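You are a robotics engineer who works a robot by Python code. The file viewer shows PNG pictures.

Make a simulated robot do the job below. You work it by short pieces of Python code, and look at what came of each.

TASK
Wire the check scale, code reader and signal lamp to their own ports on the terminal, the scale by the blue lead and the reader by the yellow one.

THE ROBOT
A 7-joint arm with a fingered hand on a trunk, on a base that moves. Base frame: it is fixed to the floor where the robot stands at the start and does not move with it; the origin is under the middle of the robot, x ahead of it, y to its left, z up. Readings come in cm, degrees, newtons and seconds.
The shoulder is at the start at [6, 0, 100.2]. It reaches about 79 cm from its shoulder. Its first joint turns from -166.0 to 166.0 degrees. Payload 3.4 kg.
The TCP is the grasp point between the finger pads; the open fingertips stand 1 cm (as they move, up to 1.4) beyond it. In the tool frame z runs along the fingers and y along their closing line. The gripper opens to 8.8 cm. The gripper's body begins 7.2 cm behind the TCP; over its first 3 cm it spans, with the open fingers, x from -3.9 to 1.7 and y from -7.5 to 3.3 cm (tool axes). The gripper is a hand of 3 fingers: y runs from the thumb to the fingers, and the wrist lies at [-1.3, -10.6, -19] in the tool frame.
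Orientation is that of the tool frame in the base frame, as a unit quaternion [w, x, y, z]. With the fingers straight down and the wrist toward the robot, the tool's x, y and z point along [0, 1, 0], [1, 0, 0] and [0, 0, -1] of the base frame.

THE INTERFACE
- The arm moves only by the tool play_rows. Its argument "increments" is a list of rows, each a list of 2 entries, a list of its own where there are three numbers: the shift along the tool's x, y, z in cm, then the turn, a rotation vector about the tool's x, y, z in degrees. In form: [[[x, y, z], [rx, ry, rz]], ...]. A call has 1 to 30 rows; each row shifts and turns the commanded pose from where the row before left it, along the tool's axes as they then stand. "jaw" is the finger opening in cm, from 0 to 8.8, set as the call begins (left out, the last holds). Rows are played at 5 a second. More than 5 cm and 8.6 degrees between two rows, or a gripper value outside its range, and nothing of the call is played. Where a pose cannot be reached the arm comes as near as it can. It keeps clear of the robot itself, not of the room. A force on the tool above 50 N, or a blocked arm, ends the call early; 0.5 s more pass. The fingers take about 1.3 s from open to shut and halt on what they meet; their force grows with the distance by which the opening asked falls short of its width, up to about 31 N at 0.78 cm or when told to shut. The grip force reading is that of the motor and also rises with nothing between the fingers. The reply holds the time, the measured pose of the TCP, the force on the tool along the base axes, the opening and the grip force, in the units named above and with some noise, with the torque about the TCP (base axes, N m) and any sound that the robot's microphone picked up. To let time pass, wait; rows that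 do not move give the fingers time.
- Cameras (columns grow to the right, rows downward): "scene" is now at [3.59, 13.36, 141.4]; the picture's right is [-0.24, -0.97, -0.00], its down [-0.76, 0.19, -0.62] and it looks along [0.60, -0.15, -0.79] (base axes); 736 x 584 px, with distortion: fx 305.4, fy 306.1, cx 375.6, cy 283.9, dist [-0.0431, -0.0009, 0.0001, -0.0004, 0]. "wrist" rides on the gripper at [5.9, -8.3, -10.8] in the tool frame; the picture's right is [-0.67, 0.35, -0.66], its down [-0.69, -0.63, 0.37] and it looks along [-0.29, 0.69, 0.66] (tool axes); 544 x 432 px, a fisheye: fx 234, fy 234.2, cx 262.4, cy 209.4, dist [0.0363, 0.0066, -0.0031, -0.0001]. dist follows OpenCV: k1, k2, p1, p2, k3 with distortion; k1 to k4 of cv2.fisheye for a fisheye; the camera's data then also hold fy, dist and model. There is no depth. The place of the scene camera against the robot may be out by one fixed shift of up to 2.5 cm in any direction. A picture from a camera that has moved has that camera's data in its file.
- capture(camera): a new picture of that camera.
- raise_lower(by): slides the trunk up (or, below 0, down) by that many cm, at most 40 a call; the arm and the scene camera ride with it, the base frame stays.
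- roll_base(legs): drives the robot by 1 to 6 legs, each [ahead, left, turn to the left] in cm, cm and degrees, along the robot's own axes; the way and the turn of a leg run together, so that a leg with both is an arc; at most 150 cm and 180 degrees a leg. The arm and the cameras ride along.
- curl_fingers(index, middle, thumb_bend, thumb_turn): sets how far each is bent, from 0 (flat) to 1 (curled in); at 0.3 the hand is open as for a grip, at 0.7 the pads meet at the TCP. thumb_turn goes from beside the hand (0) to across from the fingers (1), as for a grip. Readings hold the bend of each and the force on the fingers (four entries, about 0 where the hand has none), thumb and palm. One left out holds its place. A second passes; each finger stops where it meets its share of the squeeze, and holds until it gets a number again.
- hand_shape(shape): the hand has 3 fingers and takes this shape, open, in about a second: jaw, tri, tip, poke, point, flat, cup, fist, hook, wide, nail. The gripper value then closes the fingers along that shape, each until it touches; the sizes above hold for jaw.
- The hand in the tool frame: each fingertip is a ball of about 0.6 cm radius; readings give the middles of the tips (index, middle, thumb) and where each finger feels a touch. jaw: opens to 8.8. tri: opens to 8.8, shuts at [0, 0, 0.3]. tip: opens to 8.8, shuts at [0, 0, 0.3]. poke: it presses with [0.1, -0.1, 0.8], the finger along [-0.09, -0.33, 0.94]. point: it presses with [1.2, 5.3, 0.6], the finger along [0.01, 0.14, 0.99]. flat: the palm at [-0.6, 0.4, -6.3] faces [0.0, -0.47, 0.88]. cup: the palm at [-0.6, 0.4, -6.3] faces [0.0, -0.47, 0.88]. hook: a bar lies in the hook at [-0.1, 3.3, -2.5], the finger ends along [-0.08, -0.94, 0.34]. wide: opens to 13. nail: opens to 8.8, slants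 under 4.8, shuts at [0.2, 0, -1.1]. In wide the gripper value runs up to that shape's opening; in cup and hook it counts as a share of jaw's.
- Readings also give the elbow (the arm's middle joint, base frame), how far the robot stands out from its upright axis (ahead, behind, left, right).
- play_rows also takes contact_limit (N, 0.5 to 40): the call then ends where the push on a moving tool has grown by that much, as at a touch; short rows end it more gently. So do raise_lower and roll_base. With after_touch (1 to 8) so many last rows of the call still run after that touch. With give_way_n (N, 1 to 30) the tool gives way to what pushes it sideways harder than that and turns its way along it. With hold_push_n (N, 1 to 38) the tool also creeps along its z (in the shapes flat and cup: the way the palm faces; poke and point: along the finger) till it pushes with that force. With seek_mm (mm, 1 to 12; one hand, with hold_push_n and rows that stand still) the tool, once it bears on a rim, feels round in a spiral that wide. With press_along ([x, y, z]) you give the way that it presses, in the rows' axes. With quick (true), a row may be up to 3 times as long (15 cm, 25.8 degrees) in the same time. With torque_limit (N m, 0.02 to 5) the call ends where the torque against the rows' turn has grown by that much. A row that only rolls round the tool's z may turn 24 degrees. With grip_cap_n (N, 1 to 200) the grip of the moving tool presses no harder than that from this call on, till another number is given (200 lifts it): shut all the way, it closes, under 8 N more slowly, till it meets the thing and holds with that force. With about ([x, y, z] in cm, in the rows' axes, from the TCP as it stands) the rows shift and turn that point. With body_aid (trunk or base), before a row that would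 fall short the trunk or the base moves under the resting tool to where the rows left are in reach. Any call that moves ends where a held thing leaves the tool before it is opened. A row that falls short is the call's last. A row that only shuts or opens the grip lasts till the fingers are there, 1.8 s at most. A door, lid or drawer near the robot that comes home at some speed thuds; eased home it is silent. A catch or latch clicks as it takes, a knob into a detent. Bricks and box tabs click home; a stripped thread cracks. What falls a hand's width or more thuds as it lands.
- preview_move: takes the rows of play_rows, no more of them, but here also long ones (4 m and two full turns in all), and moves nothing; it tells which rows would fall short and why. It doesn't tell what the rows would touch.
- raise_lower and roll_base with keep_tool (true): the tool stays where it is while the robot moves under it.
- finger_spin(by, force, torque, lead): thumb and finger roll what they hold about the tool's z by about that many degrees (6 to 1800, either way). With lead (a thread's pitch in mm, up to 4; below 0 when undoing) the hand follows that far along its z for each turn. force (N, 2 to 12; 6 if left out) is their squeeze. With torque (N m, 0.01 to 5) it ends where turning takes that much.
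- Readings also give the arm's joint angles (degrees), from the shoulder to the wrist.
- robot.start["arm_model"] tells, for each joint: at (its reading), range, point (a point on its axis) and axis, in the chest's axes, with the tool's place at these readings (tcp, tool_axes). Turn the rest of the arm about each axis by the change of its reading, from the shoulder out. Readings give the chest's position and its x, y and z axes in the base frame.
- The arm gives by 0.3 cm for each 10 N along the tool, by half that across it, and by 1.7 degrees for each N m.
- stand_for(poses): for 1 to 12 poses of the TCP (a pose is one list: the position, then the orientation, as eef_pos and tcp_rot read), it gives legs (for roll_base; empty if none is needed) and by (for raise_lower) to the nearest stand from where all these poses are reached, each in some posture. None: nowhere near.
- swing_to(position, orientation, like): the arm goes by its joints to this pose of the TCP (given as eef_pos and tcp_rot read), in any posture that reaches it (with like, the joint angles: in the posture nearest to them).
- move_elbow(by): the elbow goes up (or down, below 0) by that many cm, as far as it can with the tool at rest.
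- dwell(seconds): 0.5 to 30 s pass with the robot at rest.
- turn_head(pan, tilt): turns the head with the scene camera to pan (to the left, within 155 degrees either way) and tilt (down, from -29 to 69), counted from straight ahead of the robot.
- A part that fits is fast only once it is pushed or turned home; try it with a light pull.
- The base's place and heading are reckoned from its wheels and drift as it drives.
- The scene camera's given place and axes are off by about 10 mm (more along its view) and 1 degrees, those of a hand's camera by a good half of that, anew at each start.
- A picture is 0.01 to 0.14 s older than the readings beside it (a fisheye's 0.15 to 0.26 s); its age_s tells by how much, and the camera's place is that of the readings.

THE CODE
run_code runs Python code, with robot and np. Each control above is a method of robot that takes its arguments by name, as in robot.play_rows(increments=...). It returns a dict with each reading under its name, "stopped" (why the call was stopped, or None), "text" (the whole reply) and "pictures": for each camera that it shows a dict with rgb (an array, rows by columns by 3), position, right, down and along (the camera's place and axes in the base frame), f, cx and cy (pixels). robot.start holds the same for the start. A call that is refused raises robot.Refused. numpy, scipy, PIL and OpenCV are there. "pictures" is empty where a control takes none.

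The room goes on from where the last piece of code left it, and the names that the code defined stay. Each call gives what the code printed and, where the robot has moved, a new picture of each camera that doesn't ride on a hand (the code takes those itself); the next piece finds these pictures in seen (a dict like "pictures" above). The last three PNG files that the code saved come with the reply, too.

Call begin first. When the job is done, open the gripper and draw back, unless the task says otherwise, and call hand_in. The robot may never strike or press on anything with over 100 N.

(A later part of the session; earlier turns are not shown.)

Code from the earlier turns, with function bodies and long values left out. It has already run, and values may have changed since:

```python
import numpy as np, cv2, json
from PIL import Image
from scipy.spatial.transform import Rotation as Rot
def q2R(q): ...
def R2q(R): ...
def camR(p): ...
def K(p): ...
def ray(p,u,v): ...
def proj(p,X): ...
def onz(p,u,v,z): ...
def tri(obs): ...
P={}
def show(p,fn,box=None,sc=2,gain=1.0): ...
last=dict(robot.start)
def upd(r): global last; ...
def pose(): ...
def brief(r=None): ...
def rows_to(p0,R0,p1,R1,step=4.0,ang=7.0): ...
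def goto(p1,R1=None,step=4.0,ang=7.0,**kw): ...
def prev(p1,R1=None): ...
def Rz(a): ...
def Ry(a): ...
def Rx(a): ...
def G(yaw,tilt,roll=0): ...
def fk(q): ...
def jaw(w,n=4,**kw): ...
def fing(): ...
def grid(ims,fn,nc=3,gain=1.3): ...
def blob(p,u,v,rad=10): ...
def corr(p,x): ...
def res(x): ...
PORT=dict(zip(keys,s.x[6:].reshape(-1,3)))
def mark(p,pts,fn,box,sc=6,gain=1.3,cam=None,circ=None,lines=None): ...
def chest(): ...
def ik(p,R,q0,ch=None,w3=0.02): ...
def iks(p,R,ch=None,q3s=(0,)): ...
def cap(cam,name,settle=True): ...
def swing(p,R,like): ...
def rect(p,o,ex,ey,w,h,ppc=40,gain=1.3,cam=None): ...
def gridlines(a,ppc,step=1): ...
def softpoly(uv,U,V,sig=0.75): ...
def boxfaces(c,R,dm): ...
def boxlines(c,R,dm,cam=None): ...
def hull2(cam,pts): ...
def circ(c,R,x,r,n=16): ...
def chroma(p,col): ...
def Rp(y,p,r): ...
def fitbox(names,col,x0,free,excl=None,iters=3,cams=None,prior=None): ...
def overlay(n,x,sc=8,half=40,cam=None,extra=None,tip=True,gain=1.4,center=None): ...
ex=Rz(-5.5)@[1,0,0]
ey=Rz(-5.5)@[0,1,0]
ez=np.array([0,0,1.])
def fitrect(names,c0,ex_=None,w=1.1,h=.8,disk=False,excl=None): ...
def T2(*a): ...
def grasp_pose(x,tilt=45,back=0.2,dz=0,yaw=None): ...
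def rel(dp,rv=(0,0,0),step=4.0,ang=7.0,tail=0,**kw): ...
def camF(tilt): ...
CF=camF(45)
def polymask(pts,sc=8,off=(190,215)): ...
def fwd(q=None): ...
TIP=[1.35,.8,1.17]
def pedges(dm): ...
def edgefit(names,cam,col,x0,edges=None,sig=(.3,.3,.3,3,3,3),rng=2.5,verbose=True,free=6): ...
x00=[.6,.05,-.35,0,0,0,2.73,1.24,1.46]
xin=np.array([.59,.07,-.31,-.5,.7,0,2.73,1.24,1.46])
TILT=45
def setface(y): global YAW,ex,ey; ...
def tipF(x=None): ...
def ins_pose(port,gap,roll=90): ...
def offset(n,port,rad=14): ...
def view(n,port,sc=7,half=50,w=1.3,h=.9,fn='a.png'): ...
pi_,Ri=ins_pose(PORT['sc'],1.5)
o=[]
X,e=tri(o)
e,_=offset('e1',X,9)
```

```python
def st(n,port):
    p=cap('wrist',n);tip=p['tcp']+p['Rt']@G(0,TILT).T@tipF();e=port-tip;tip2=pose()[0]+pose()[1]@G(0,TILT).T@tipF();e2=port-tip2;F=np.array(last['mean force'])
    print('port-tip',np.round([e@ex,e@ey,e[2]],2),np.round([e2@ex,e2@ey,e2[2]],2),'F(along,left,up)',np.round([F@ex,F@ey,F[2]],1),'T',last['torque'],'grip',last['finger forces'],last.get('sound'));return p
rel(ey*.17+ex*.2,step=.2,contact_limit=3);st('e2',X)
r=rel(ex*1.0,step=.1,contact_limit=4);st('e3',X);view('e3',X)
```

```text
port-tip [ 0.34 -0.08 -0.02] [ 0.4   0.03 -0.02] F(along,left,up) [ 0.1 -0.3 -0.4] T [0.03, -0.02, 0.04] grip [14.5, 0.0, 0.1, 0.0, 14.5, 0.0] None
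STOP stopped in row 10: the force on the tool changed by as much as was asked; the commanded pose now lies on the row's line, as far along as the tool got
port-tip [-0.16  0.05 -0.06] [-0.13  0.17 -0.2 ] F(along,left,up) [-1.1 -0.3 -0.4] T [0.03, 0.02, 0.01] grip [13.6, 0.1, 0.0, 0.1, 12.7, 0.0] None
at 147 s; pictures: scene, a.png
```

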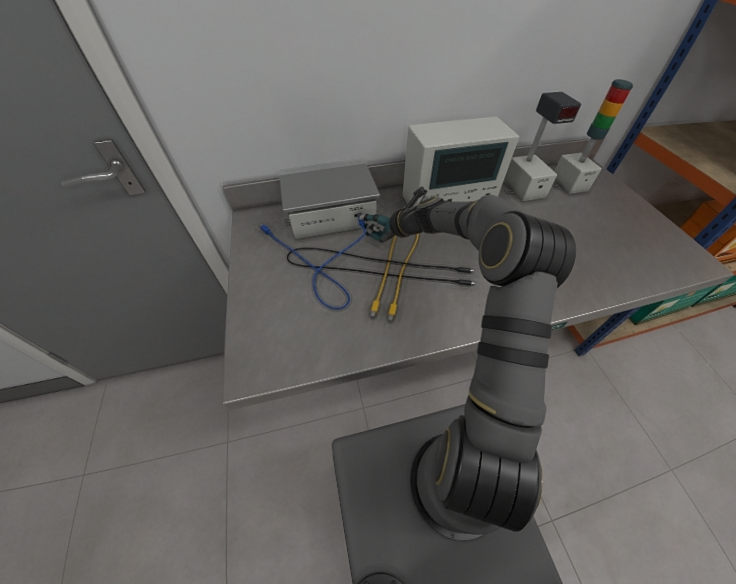

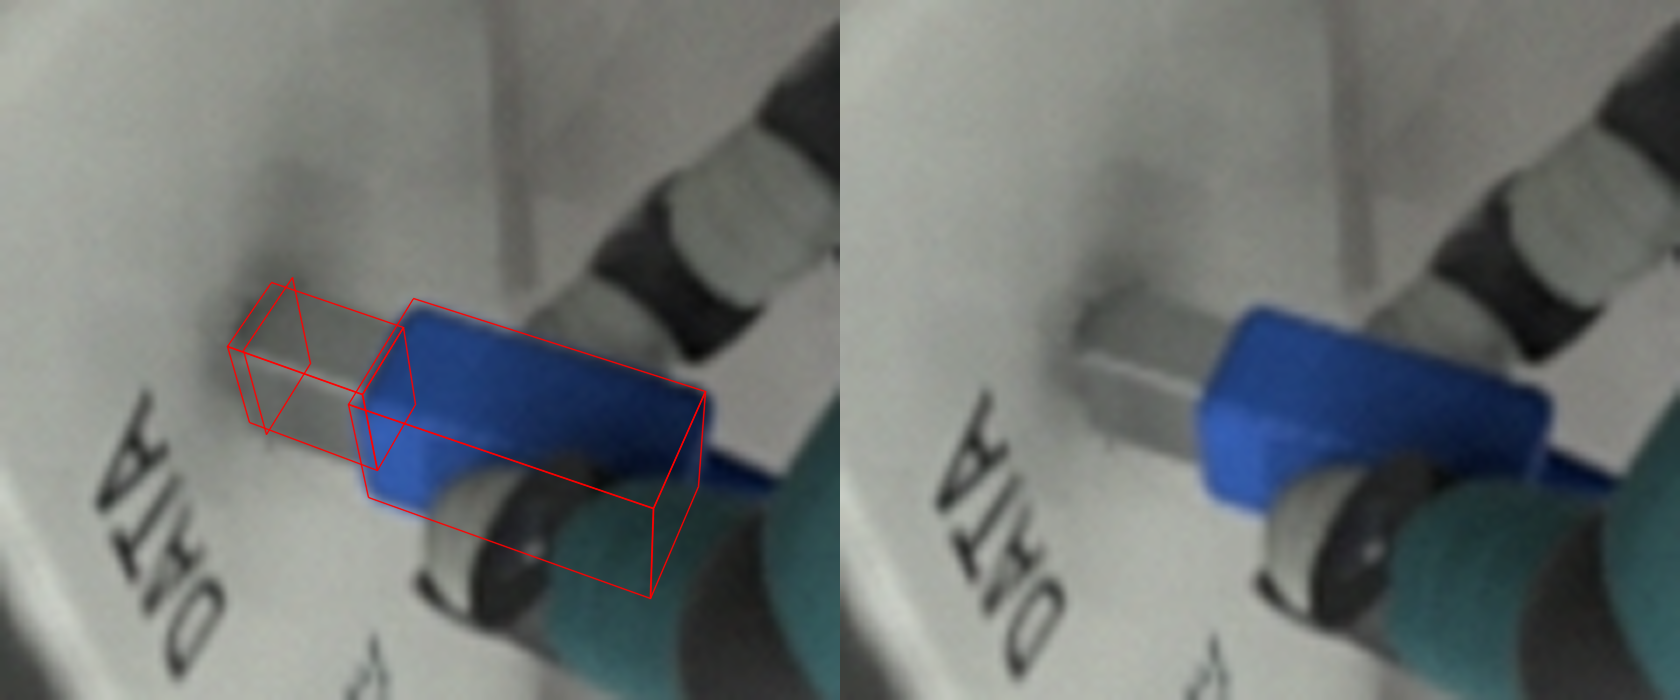

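```python
rel(-ex*.15+ey*.15-ez*.05,step=.1);st('e4',X)
r=rel(ex*0.8,step=.08,contact_limit=4);st('e5',X);view('e5',X)
```

```text
port-tip [-0.14 -0.09 -0.05] [-0.1  -0.05 -0.  ] F(along,left,up) [ 0.5  0.1 -0.1] T [0.02, 0.0, -0.01] grip [14.2, 0.0, 0.0, 0.1, 14.1, 0.0] None
STOP stopped in row 7: the force on the tool changed by as much as was asked; the commanded pose now lies on the row's line, as far along as the tool got
port-tip [-0.21 -0.03 -0.03] [-0.25 -0.01 -0.07] F(along,left,up) [-2.3 -0.1 -0.6] T [-0.02, 0.0, 0.0] grip [16.1, 0.0, 0.1, 0.0, 15.5, 0.0] None
at 151 s; pictures: scene, a.png
```

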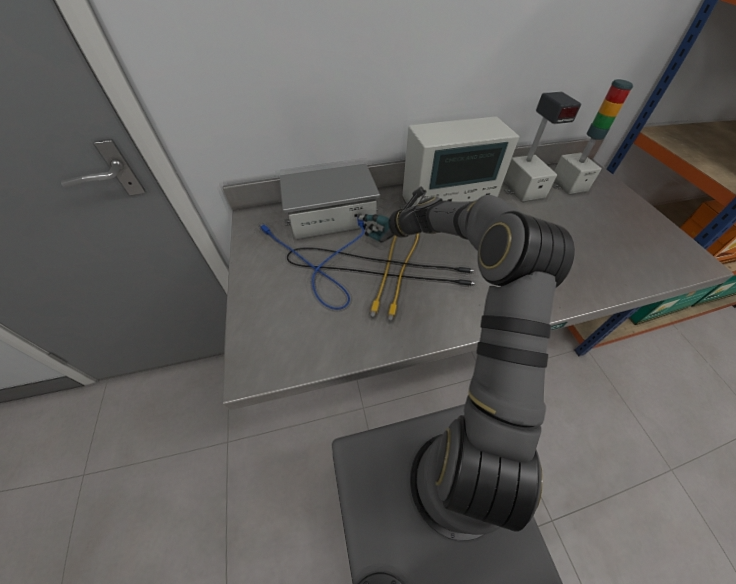

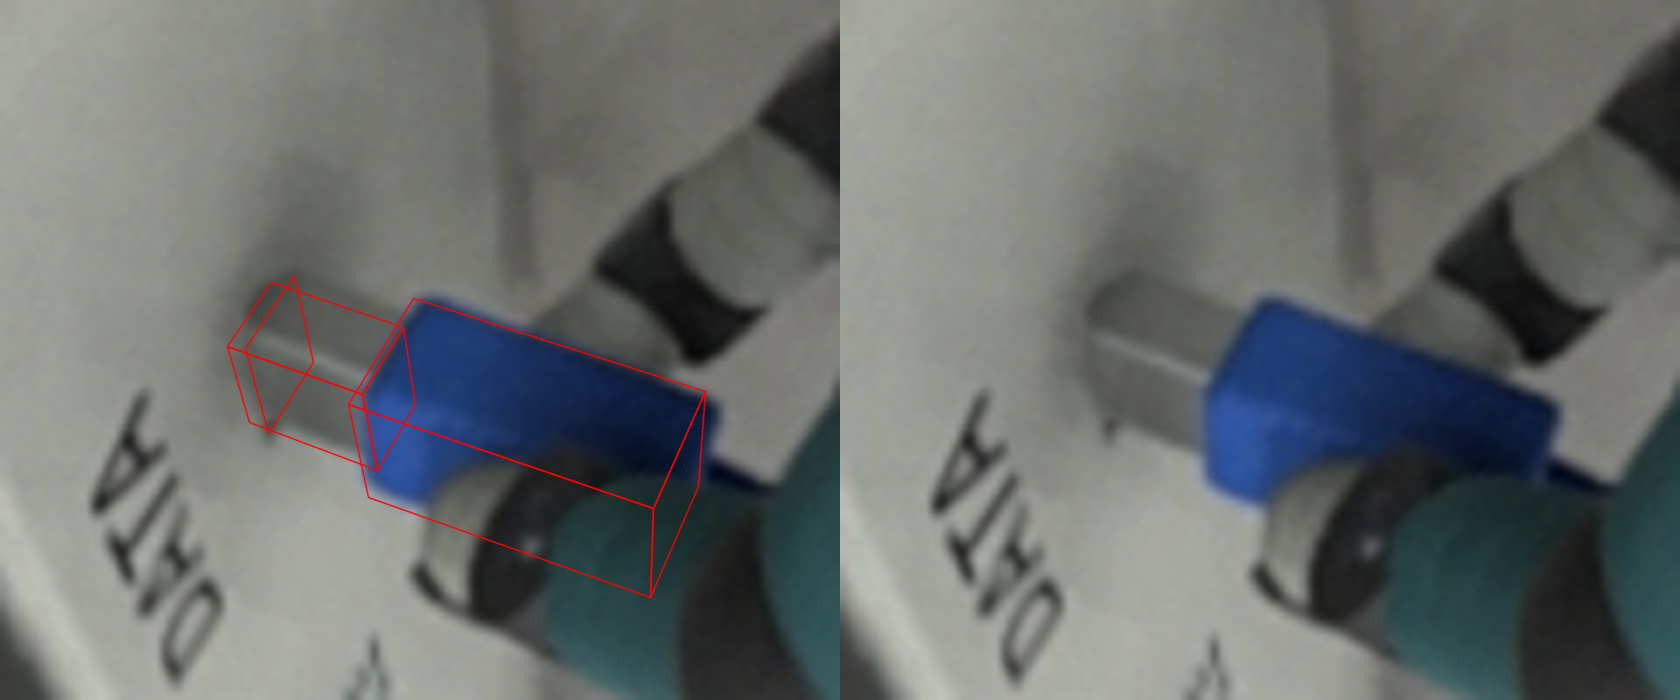

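```python
rel(-ex*1.3,step=.3);st('e6',X);e,_=offset('e6',X,9);view('e6',X)
for n in('e0','e1','e2','e3','e4','e5','e6'): edgefit([n],CF,'b',x00,sig=(.2,.15,.3,2,6,2))
p=cap('scene','e6s');u,v=proj(p,X)[0].astype(int);show(p,'b.png',(u-30,v-25,u+30,v+35),16,1.5)
show(P['e3'],'_t.png',(195,230,240,275),14,2.2);a=np.array(Image.open('_t.png'))
show(P['e5'],'_t.png',(195,230,240,275),14,2.2);b=np.array(Image.open('_t.png'));grid([a,b],'c.png',2,1)
```

```text
port-tip [1.09 0.01 0.02] [ 1.02 -0.   -0.1 ] F(along,left,up) [ 0.3 -0.1  0.1] T [0.0, -0.02, 0.02] grip [14.0, 0.1, 0.0, 0.0, 13.9, 0.0] None
port seen [ 70.69 -20.43  88.45] area 121 port-tip (along,left,up) [ 1.09  0.13 -0.15]
efit [ 0.59  0.06 -0.34 -0.57  3.17  4.14  2.73  1.24  1.46] tip [ 3.3   0.04 -0.19] [(0, np.float64(-0.6)), (1, np.float64(-0.0)), (2, np.float64(-0.1)), (3, np.float64(-0.1)), (4, np.float64(0.3)), (5, np.float64(0.9)), (6, np.float64(0.3)), (7, np.float64(0.1)), (8, np.float64(-0.2)), (9, np.float64(0.2))]
efit [ 0.59  0.07 -0.32 -0.48  3.14  4.17  2.73  1.24  1.46] tip [ 3.3   0.05 -0.17] [(0, np.float64(-0.5)), (1, np.float64(-0.0)), (2, np.float64(-0.1)), (3, np.float64(-0.1)), (4, np.float64(0.3)), (5, np.float64(0.9)), (6, np.float64(0.4)), (7, np.float64(0.1)), (8, np.float64(-0.1)), (9, np.float64(0.3))]
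efit [ 0.59  0.08 -0.32 -0.54  3.36  4.13  2.73  1.24  1.46] tip [ 3.3   0.05 -0.16] [(0, np.float64(-0.5)), (1, np.float64(-0.0)), (2, np.float64(-0.1)), (3, np.float64(-0.1)), (4, np.float64(0.4)), (5, np.float64(0.8)), (6, np.float64(0.4)), (7, np.float64(0.1)), (8, np.float64(-0.2)), (9, np.float64(0.3))]
efit [ 0.56  0.06 -0.35 -0.19  2.64  3.27  2.73  1.24  1.46] tip [ 3.27  0.06 -0.23] [(0, np.float64(-0.6)), (1, np.float64(0.0)), (2, np.float64(-0.0)), (3, np.float64(-0.1)), (4, np.float64(0.2)), (5, np.float64(0.7)), (6, np.float64(0.3)), (7, np.float64(0.0)), (8, np.float64(-0.1)), (9, np.float64(0.3))]
efit [ 0.61  0.09 -0.24 -1.09  8.2   1.23  2.73  1.24  1.46] tip [3.3  0.04 0.15] [(0, np.float64(-0.3)), (1, np.float64(0.0)), (2, np.float64(-0.1)), (3, np.float64(0.0)), (4, np.float64(0.1)), (6, np.float64(0.1)), (7, np.float64(-0.3)), (8, np.float64(-0.6)), (9, np.float64(0.4))]
efit [ 0.53  0.04 -0.33 -1.38  6.37  4.83  2.73  1.24  1.46] tip [ 3.23 -0.02 -0.03] [(0, np.float64(-0.5)), (1, np.float64(-0.1)), (2, np.float64(-0.2)), (3, np.float64(-0.0)), (4, np.float64(0.3)), (5, np.float64(0.8)), (6, np.float64(0.3)), (7, np.float64(0.0)), (8, np.float64(-0.1)), (9, np.float64(0.3))]
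efit [ 0.58  0.12 -0.36 -1.53  6.11  3.39  2.73  1.24  1.46] tip [ 3.28  0.04 -0.07] [(0, np.float64(-0.5)), (1, np.float64(-0.1)), (2, np.float64(-0.2)), (3, np.float64(-0.0)), (4, np.float64(0.5)), (5, np.float64(1.0)), (6, np.float64(0.3)), (7, np.float64(0.1)), (8, np.float64(-0.2)), (9, np.float64(0.2))]
at 153 s; pictures: scene, b.png, _t.png, c.png
```

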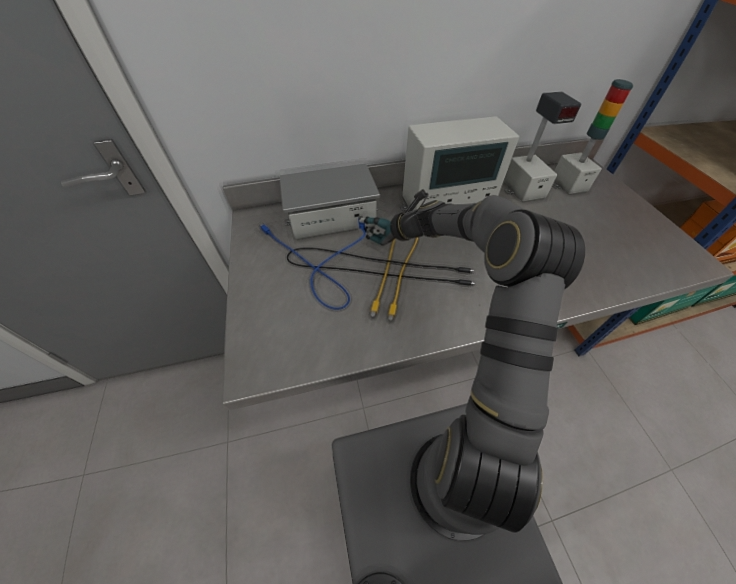

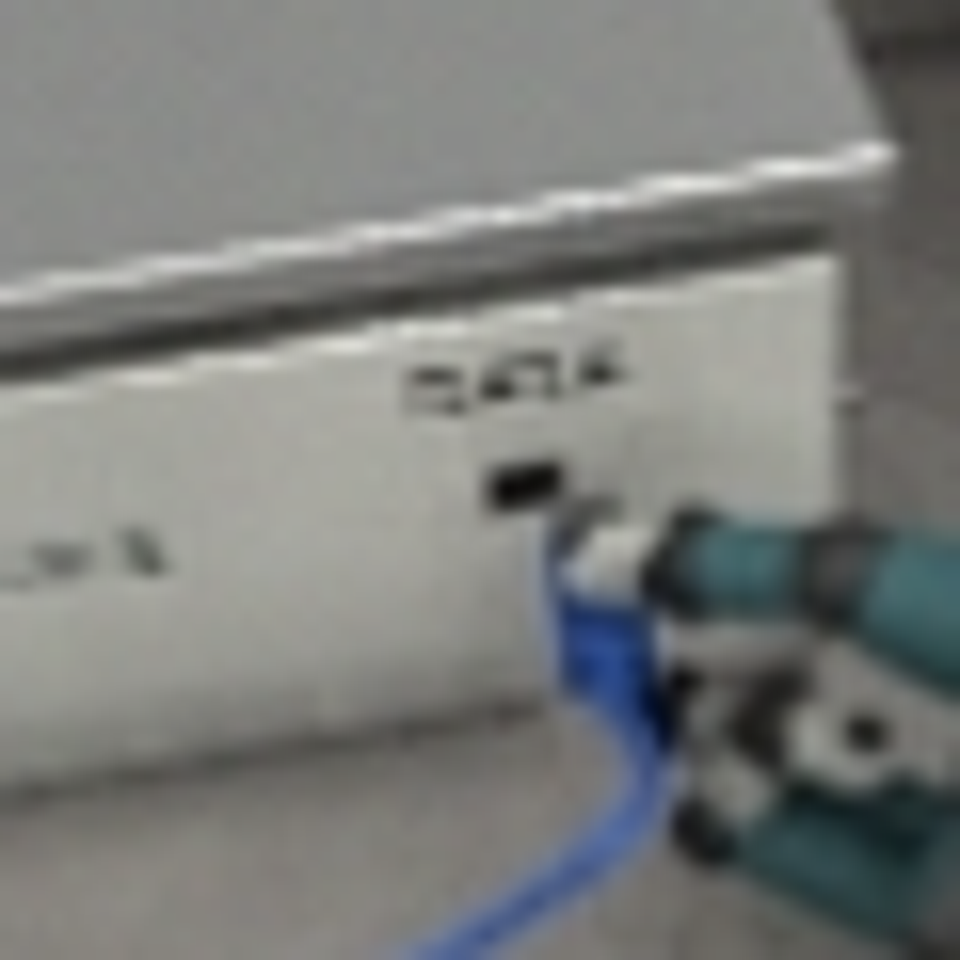

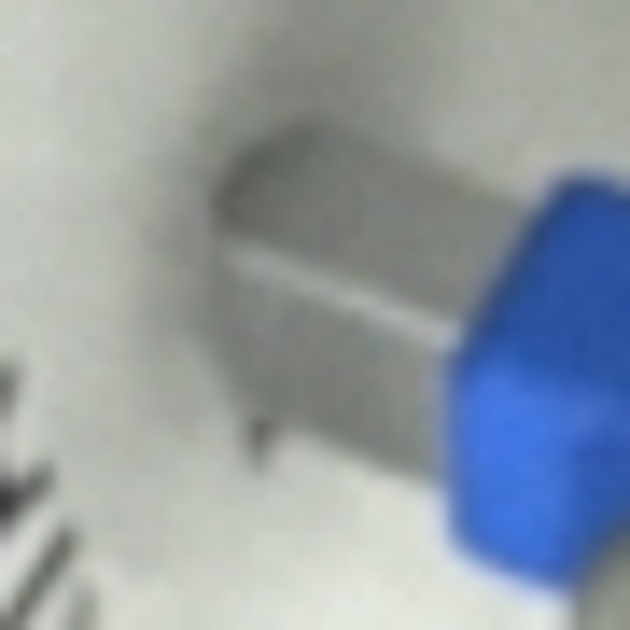

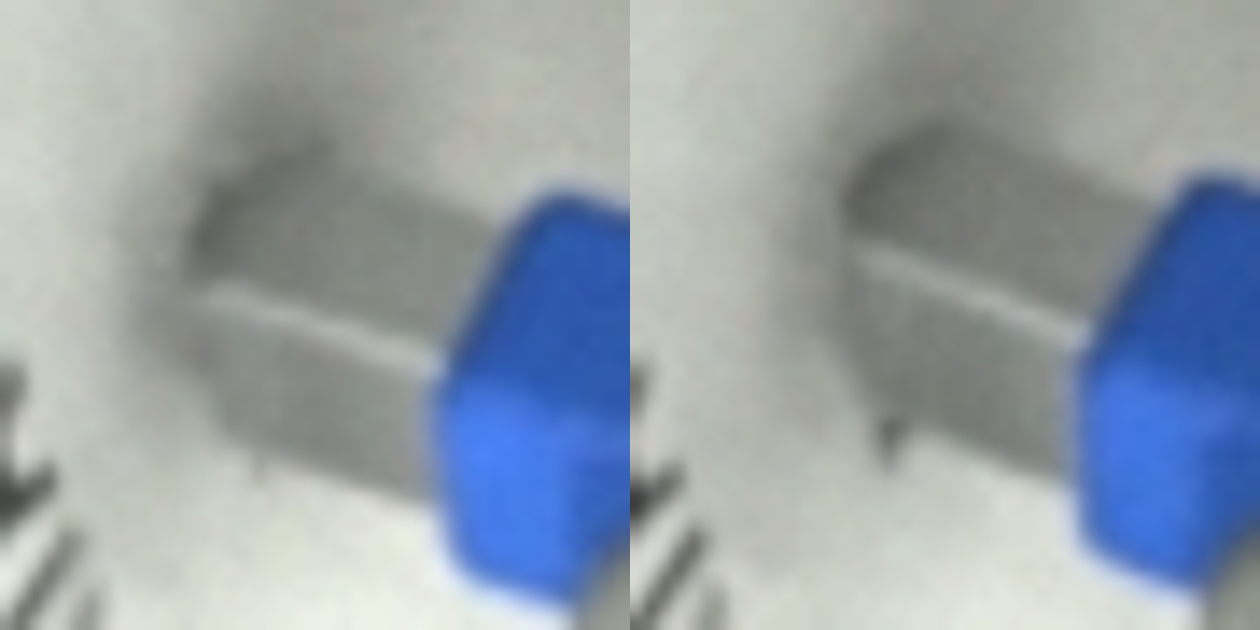

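```python
def sview(ns,nw,port,x=None,fn='a.png',sc=24,half=18,rad=7):
    x=xin if x is None else x
    p=P[ns];u,v=proj(p,port)[0];a,b,m=blob(p,u,v,rad);q=dict(p);q['cx']=p['cx']+a-u;q['cy']=p['cy']+b-v;print('shift',a-u,b-v,m)
    w=P[nw];RF=w['Rt']@G(0,TILT).T;R=RF@Rp(*x[3:6]);c=w['tcp']+RF@x[:3]
    L=boxlines(c,R,x[6:9],q)+boxlines(c+R[:,0]*(x[6]+TIP[0])/2,R,TIP,q)
    qq=[port+i*.65*ey+j*.45*ez for i,j in((1,1),(1,-1),(-1,-1),(-1,1))];L+=[(qq[i],qq[(i+1)%4]) for i in range(4)]
    box=(int(a)-half+4,int(b)-half+6,int(a)+half+4,int(b)+half+6);mark(p,[],fn,box,sc,1.5,cam=q,lines=L);A=np.array(Image.open(fn));mark(p,[],fn,box,sc,1.5,cam=q);B=np.array(Image.open(fn));Image.fromarray(np.hstack([A,B])).save(fn)
    print('px per cm left',(proj(q,port+ey)-proj(q,port)).round(2),'up',(proj(q,port+ez)-proj(q,port)).round(2),'along',(proj(q,port+ex)-proj(q,port)).round(2))
x6=edgefit(['e6'],CF,'b',x00,sig=(.2,.15,.3,2,6,2))
sview('e6s','e6',X,x6)
```

```text
efit [ 0.58  0.12 -0.36 -1.53  6.11  3.39  2.73  1.24  1.46] tip [ 3.28  0.04 -0.07] [(0, np.float64(-0.5)), (1, np.float64(-0.1)), (2, np.float64(-0.2)), (3, np.float64(-0.0)), (4, np.float64(0.5)), (5, np.float64(1.0)), (6, np.float64(0.3)), (7, np.float64(0.1)), (8, np.float64(-0.2)), (9, np.float64(0.2))]
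shift 1.9763154073521036 4.779524659307384 12
px per cm left [[-3.64  0.59]] up [[-0.2  -3.02]] along [[-0.76 -2.27]]
at 153 s; pictures: a.png
```

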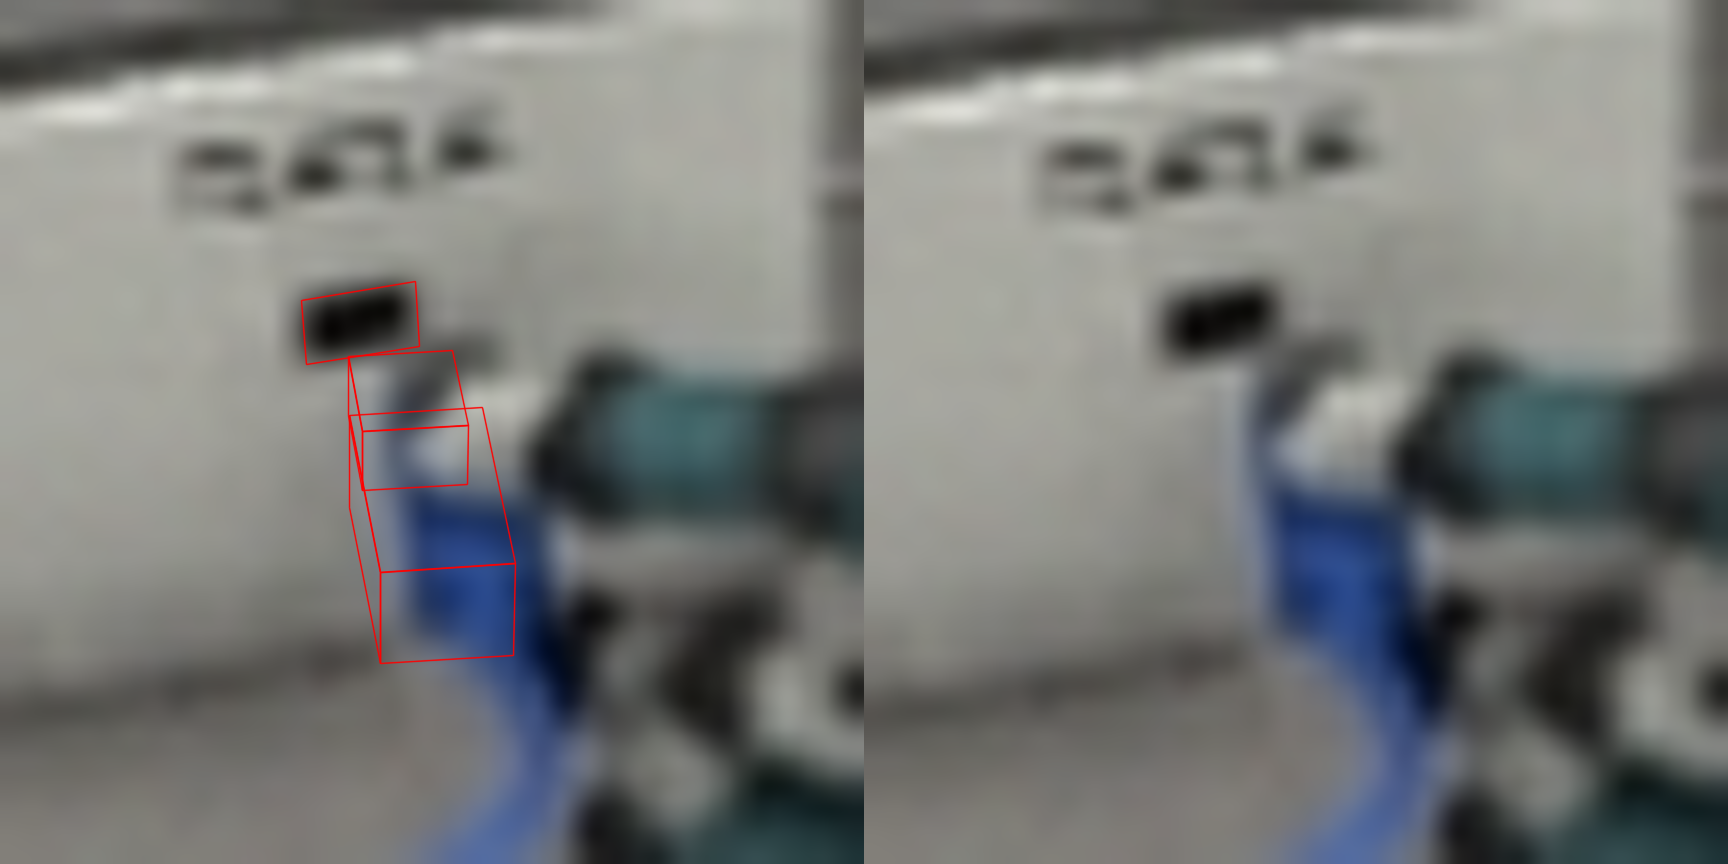

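```python
xin=edgefit(['e6'],CF,'b',[.58,.1,-.35,-1,4.5,1,2.73,1.24,1.46],sig=(.2,.1,.1,.5,.5,.5))
e,Xs=offset('e6',X,9)
los=Xs-P['e6']['position'];los/=np.linalg.norm(los)
X2=Xs+los*0.35;print(X2,(X2-X)@ex,(X2-X)@ey,(X2-X)[2])
def align(n,port,gap,**kw):
    p=P[n];pi_,Ri=ins_pose(port,gap);rv=Rot.from_matrix(Ri@p['Rt'].T).as_rotvec(degrees=True);print('move',(pi_-p['tcp']).round(2),rv.round(1))
    return rel(pi_-p['tcp'],rv,step=.3,ang=2,**kw)
align('e6',X2,1.2,contact_limit=3)
st('e7',X2);e,X3=offset('e7',X2,9);view('e7',X3,fn='b.png');cap('scene','e7s',False);sview('e7s','e7',X3)
```

```text
efit [ 0.57  0.12 -0.34 -1.37  4.71  1.14  2.73  1.24  1.46] tip [ 3.28  0.05 -0.12] [(0, np.float64(-0.4)), (1, np.float64(-0.3)), (2, np.float64(-0.1)), (3, np.float64(-0.1)), (4, np.float64(0.5)), (5, np.float64(1.4)), (6, np.float64(0.1)), (7, np.float64(-0.2)), (8, np.float64(-0.5)), (9, np.float64(0.2))]
port seen [ 70.69 -20.43  88.45] area 121 port-tip (along,left,up) [ 1.12  0.29 -0.16]
[ 70.87271353 -20.17611487  88.28586274] 0.15998266272394063 0.38232207452946365 -0.329852979557387
move [ 0.13  0.34 -0.39] [-1.3 -1.2  3.5]
port-tip [ 1.04 -0.16 -0.05] [ 1.22 -0.19 -0.09] F(along,left,up) [ 0.5 -0.1 -0.1] T [0.01, 0.01, -0.01] grip [13.9, 0.1, 0.0, 0.0, 13.8, 0.0] None
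port seen [ 70.86 -20.36  88.52] area 125 port-tip (along,left,up) [ 1.04 -0.34  0.19]
shift 2.7655758894496216 4.80130795967213 12
px per cm left [[-3.64  0.59]] up [[-0.21 -3.01]] along [[-0.76 -2.26]]
at 155 s; pictures: scene, b.png, a.png
```

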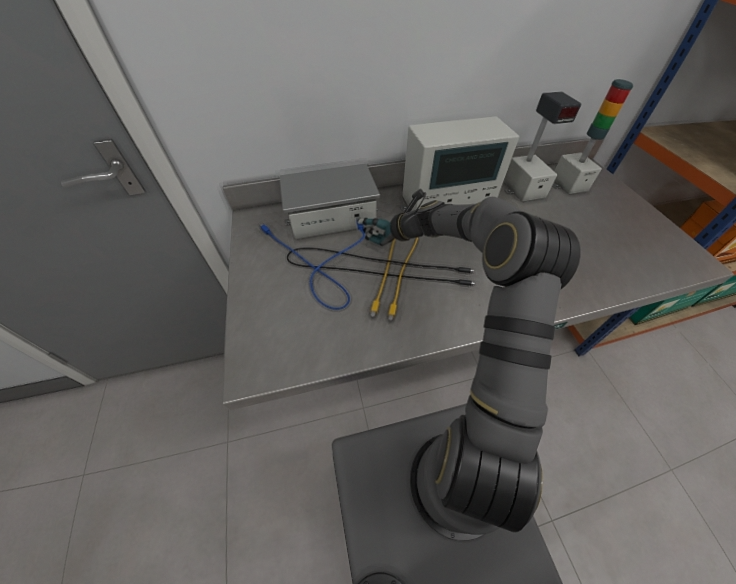

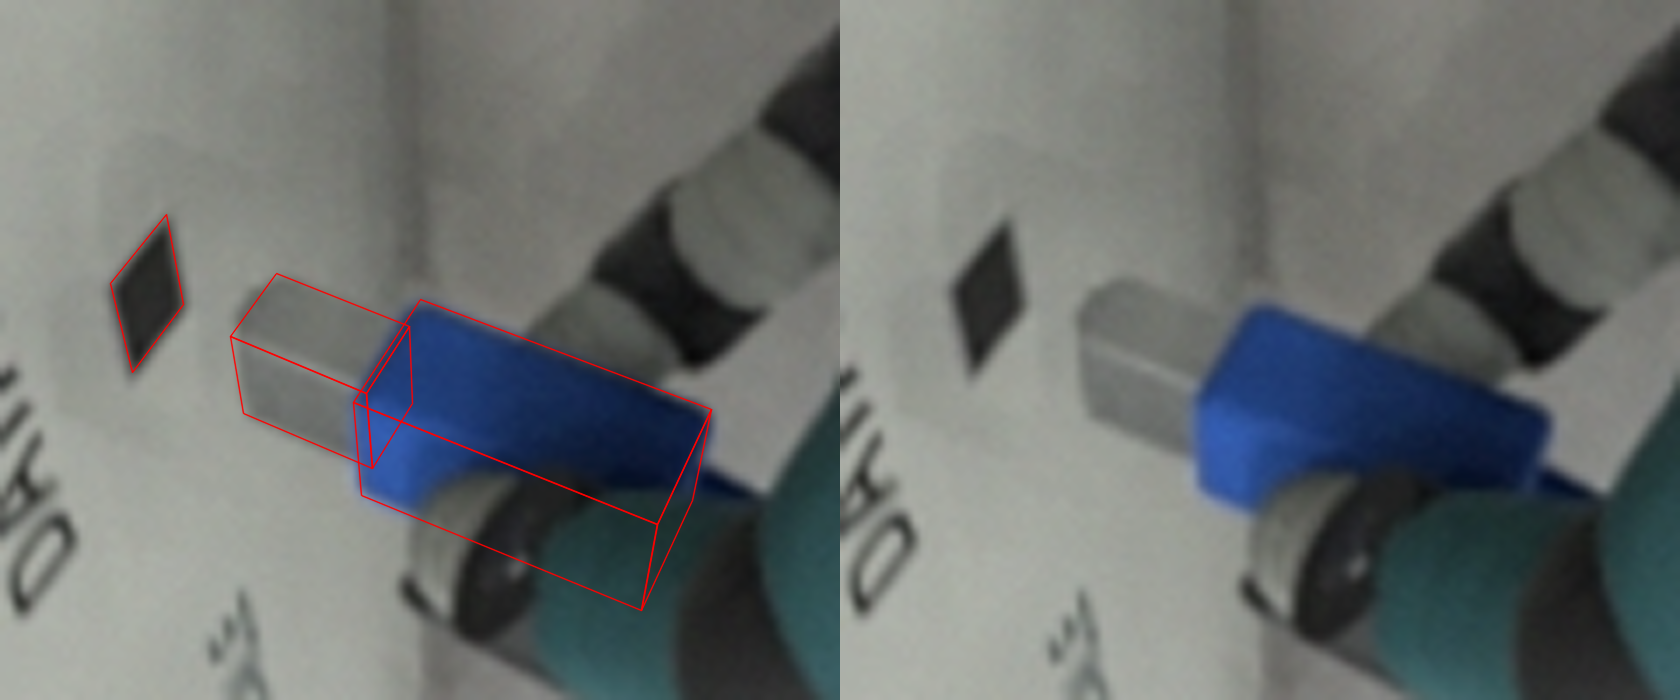

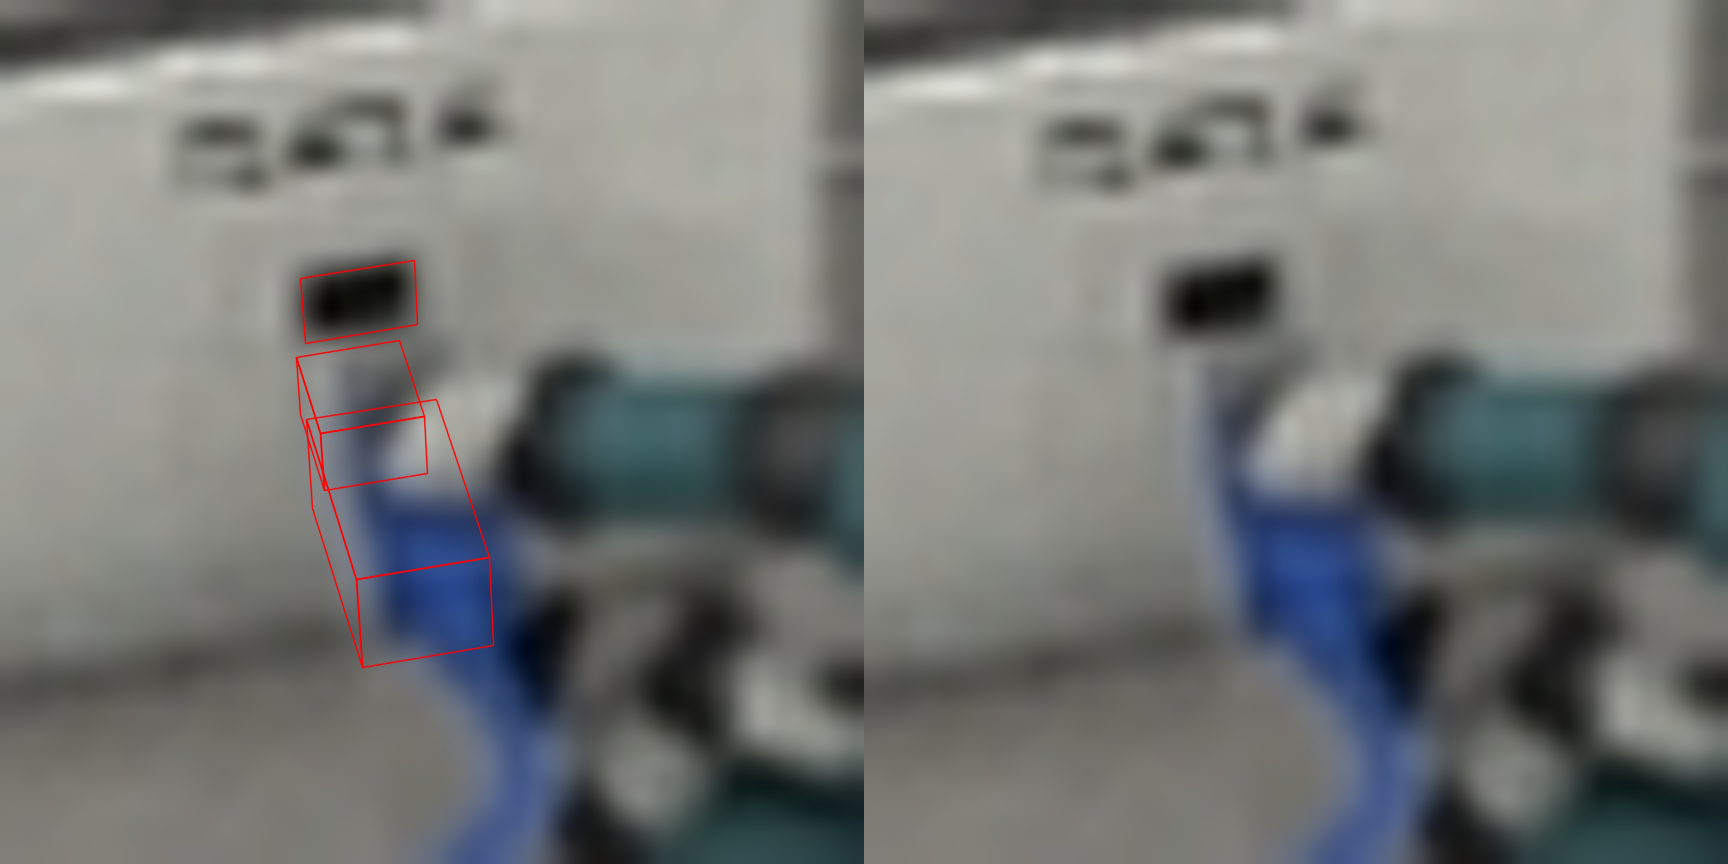

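```python
X4=X3+los*0.4
rel(ex*.7,step=.2,contact_limit=3);st('e8',X4);e,X5=offset('e8',X4,9);view('e8',X5,fn='b.png');cap('scene','e8s',False);sview('e8s','e8',X5)
```

```text
port-tip [0.56 0.11 0.03] [ 0.55 -0.02 -0.07] F(along,left,up) [ 0.2  0.1 -0.5] T [-0.02, -0.02, 0.01] grip [14.8, 0.1, 0.0, 0.1, 14.7, 0.0] None
port seen [ 71.07 -20.05  88.23] area 104 port-tip (along,left,up) [ 0.56  0.14 -0.07]
shift 4.241697580516359 4.380573448667121 20
px per cm left [[-3.62  0.59]] up [[-0.22 -2.99]] along [[-0.74 -2.26]]
at 158 s; pictures: scene, b.png, a.png
```

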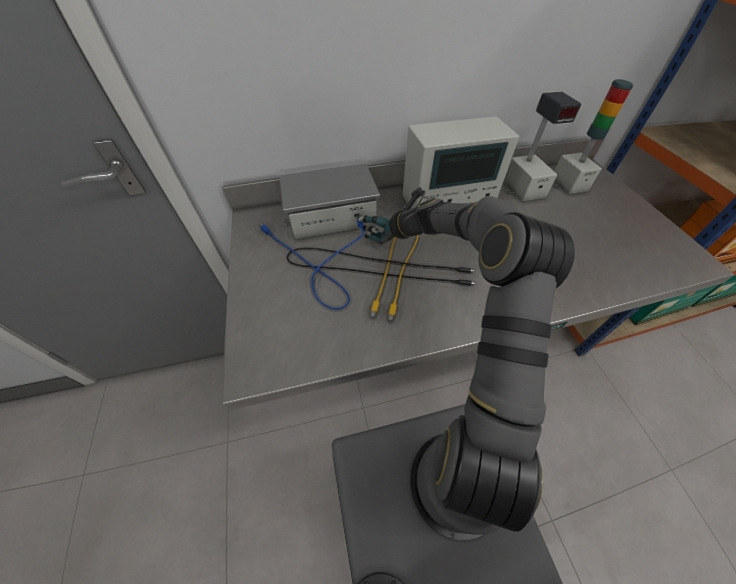

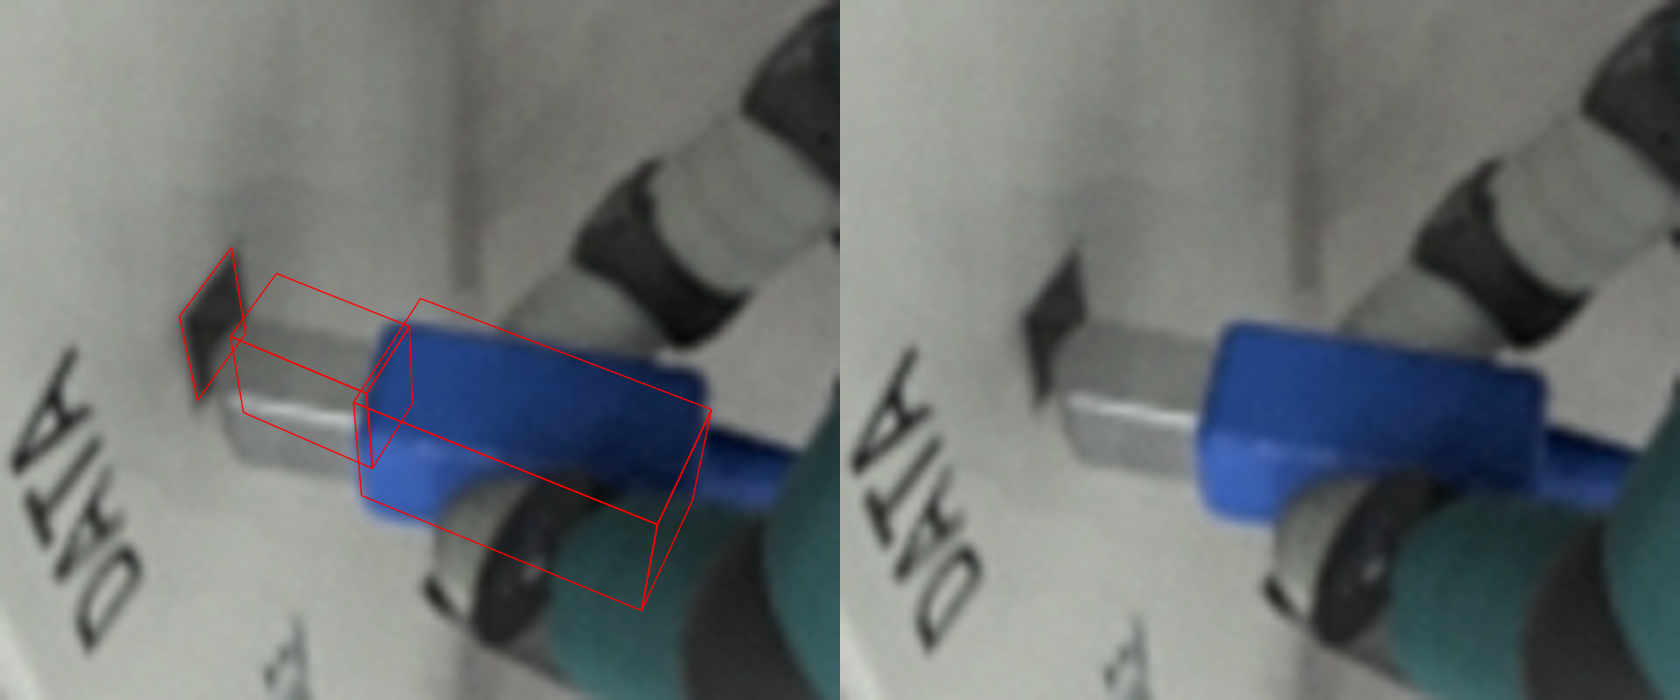

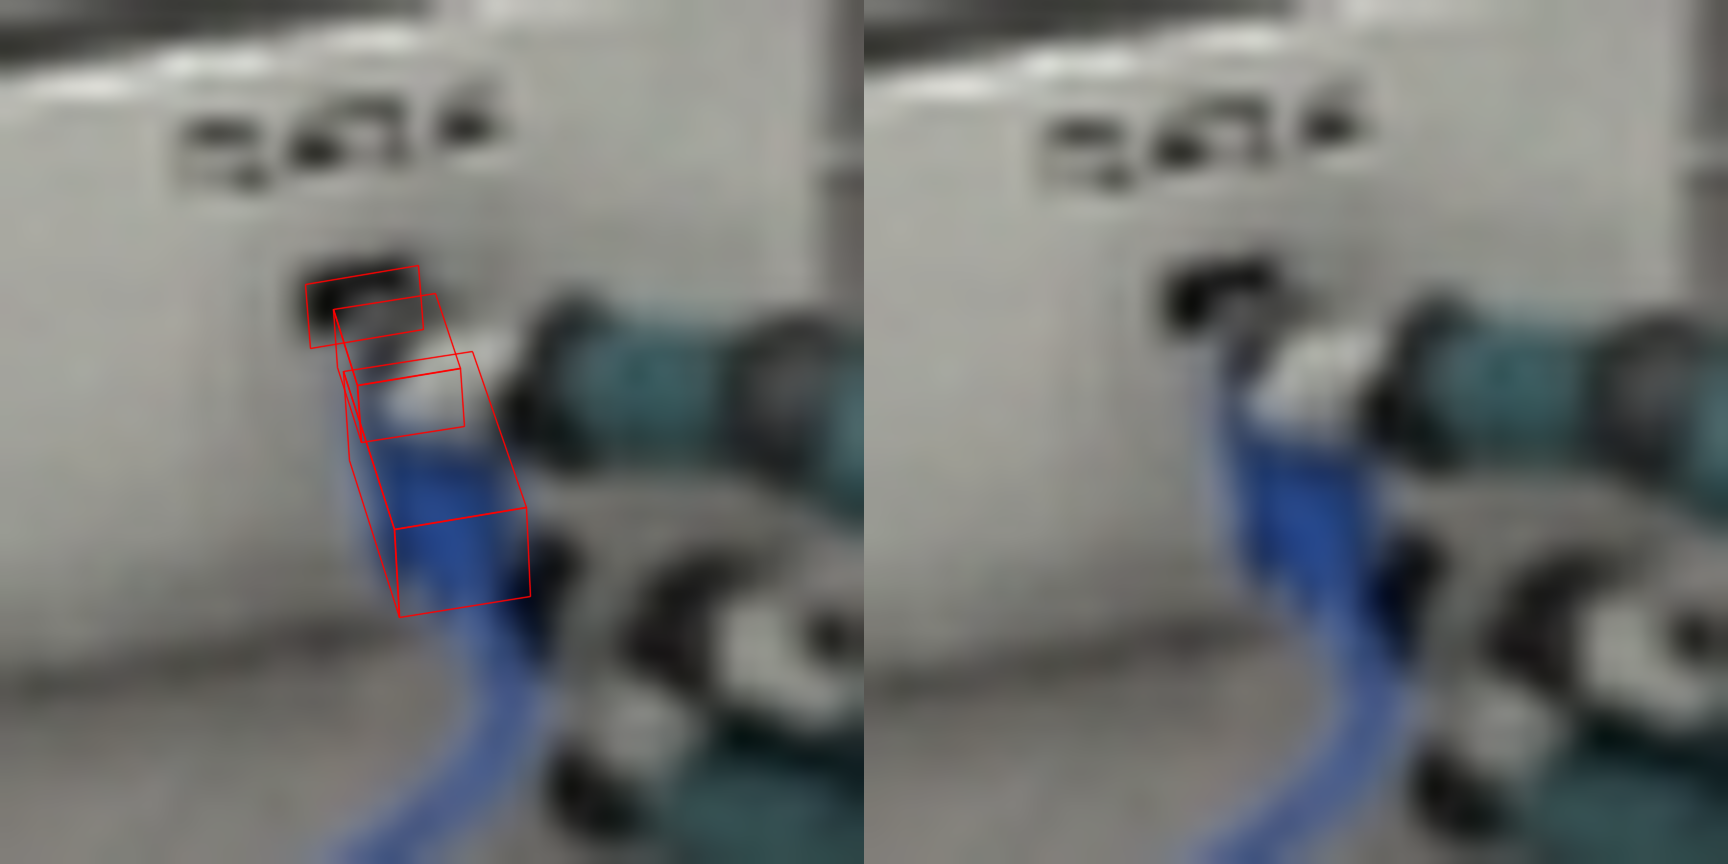

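```python
for n in('b5','b6','b7','b8','d0','d1','d2','d3','e0','e1','e2','e3','e4','e5','e6','e7','e8'):
    r=P[n]['r'];print(n,r['t'],r['width'],r['gripper_force'],r['finger forces'][0],r['bend'],r['fingertips'],r.get('touch'))
ims=[]
rel(-ex*1.0,step=.3)
for i in range(6):
    p=cap('wrist','_t');r=last;print(r['t'],r['width'],r['gripper_force'],r['finger forces'][0],r['bend'],r['fingertips'],r.get('touch'));ims.append(cv2.resize(p['rgb'][200:310,190:330],None,fx=4,fy=4,interpolation=cv2.INTER_CUBIC));robot.dwell(seconds=1)
grid(ims,'a.png',3,1.6)
```

```text
b5 104.4 0.62 13.1 13.1 [0.67, 1.0, 0.64, 1.0] [[0.06, 0.86, 0.37], [-0.68, -0.23, -4.85], [-0.03, -1.24, 0.17]] [[0.1, 0.54, 0.4], None, [0.12, -0.82, 0.15]]
b6 106.3 0.62 13.6 13.0 [0.67, 1.0, 0.64, 1.0] [[0.06, 0.86, 0.37], [-0.68, -0.23, -4.85], [-0.03, -1.24, 0.17]] [[0.19, 0.47, 0.3], None, [0.05, -0.78, 0.2]]
b7 109.5 0.62 14.0 14.7 [0.67, 1.0, 0.64, 1.0] [[0.06, 0.89, 0.38], [-0.74, -0.19, -4.86], [0.08, -1.2, 0.2]] [[0.15, 0.55, 0.34], None, [0.14, -0.81, 0.2]]
b8 120.0 0.63 14.2 14.7 [0.67, 1.0, 0.64, 1.0] [[0.06, 0.89, 0.38], [-0.74, -0.19, -4.86], [0.08, -1.2, 0.2]] [[0.07, 0.49, 0.3], None, [0.11, -0.78, 0.17]]
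d0 124.0 0.63 13.9 14.6 [0.67, 1.0, 0.64, 1.0] [[0.06, 0.89, 0.38], [-0.74, -0.19, -4.86], [0.08, -1.2, 0.2]] [[0.19, 0.45, 0.3], None, [0.06, -0.74, 0.24]]
d1 128.7 0.63 13.8 14.6 [0.67, 1.0, 0.64, 1.0] [[0.06, 0.89, 0.38], [-0.74, -0.19, -4.86], [0.08, -1.2, 0.2]] [[0.16, 0.52, 0.33], None, [0.11, -0.83, 0.16]]
d2 131.9 0.63 14.2 14.7 [0.67, 1.0, 0.64, 1.0] [[0.06, 0.89, 0.38], [-0.74, -0.19, -4.86], [0.08, -1.2, 0.2]] [[0.1, 0.53, 0.34], None, [0.13, -0.82, 0.16]]
d3 134.7 0.63 13.5 14.6 [0.67, 1.0, 0.64, 1.0] [[0.06, 0.89, 0.38], [-0.74, -0.19, -4.86], [0.08, -1.2, 0.2]] [[0.1, 0.47, 0.31], None, [0.11, -0.8, 0.13]]
e0 136.8 0.63 14.0 14.6 [0.67, 1.0, 0.64, 1.0] [[0.06, 0.89, 0.38], [-0.74, -0.19, -4.86], [0.08, -1.2, 0.2]] [[0.08, 0.51, 0.32], None, [0.13, -0.78, 0.24]]
e1 141.7 0.63 13.7 14.6 [0.67, 1.0, 0.64, 1.0] [[0.06, 0.89, 0.38], [-0.74, -0.19, -4.86], [0.08, -1.2, 0.2]] [[0.08, 0.56, 0.31], None, [0.19, -0.88, 0.24]]
e2 143.2 0.63 13.9 14.5 [0.67, 1.0, 0.64, 1.0] [[0.06, 0.89, 0.38], [-0.74, -0.19, -4.86], [0.08, -1.2, 0.2]] [[0.08, 0.45, 0.3], None, [0.1, -0.72, 0.18]]
e3 146.6 0.52 14.1 13.6 [0.67, 1.0, 0.65, 1.0] [[0.2, 0.78, 0.35], [-0.69, -0.11, -5.02], [0.01, -1.17, 0.16]] [[0.18, 0.48, 0.38], None, [0.09, -0.79, 0.18]]
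e4 148.4 0.63 13.6 14.2 [0.67, 1.0, 0.64, 1.0] [[0.15, 0.71, 0.41], [-0.7, -0.11, -4.9], [0.28, -1.17, 0.16]] [[0.17, 0.55, 0.25], None, [0.26, -0.78, 0.2]]
e5 150.8 0.5 23.4 16.1 [0.67, 1.0, 0.64, 1.0] [[0.09, 0.8, 0.4], [-0.7, -0.13, -5.01], [0.1, -1.15, 0.21]] [[0.14, 0.49, 0.45], None, [0.1, -0.86, 0.26]]
e6 152.8 0.62 14.1 14.0 [0.68, 1.0, 0.64, 1.0] [[0.14, 0.68, 0.28], [-0.74, -0.05, -4.9], [0.06, -1.3, 0.22]] [[0.1, 0.37, 0.22], None, [0.12, -0.88, 0.35]]
e7 155.0 0.62 14.1 13.9 [0.68, 1.0, 0.64, 1.0] [[0.14, 0.68, 0.28], [-0.74, -0.05, -4.9], [0.06, -1.3, 0.22]] [[0.21, 0.4, 0.33], None, [0.11, -0.88, 0.33]]
e8 156.8 0.62 14.1 14.8 [0.68, 1.0, 0.64, 1.0] [[0.27, 0.69, 0.41], [-0.74, -0.05, -4.9], [-0.07, -1.22, 0.22]] [[0.24, 0.46, 0.35], None, [0.04, -0.77, 0.2]]
159.7 0.62 14.1 13.8 [0.68, 1.0, 0.64, 1.0] [[0.27, 0.69, 0.41], [-0.74, -0.05, -4.9], [0.27, -1.3, 0.21]] [[0.25, 0.51, 0.42], None, [0.26, -0.76, 0.26]]
161.2 0.62 14.0 13.8 [0.68, 1.0, 0.64, 1.0] [[0.27, 0.69, 0.41], [-0.74, -0.05, -4.9], [0.27, -1.3, 0.21]] [[0.28, 0.48, 0.42], None, [0.32, -0.77, 0.3]]
162.7 0.62 14.0 13.8 [0.68, 1.0, 0.64, 1.0] [[0.27, 0.69, 0.41], [-0.74, -0.05, -4.9], [0.27, -1.3, 0.21]] [[0.29, 0.48, 0.41], None, [0.34, -0.8, 0.32]]
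164.2 0.62 14.3 13.9 [0.68, 1.0, 0.64, 1.0] [[0.27, 0.69, 0.41], [-0.74, -0.05, -4.9], [0.27, -1.3, 0.21]] [[0.31, 0.53, 0.44], None, [0.35, -0.77, 0.3]]
165.8 0.61 14.3 13.8 [0.68, 1.0, 0.64, 1.0] [[0.27, 0.69, 0.41], [-0.74, -0.05, -4.9], [0.17, -1.19, 0.21]] [[0.22, 0.47, 0.48], None, [0.11, -0.78, 0.31]]
167.3 0.61 14.2 13.6 [0.68, 1.0, 0.64, 1.0] [[0.27, 0.69, 0.41], [-0.74, -0.05, -4.9], [0.19, -1.19, 0.18]] [[0.32, 0.4, 0.34], None, [0.28, -0.81, 0.31]]
at 168 s; pictures: scene, a.png
```

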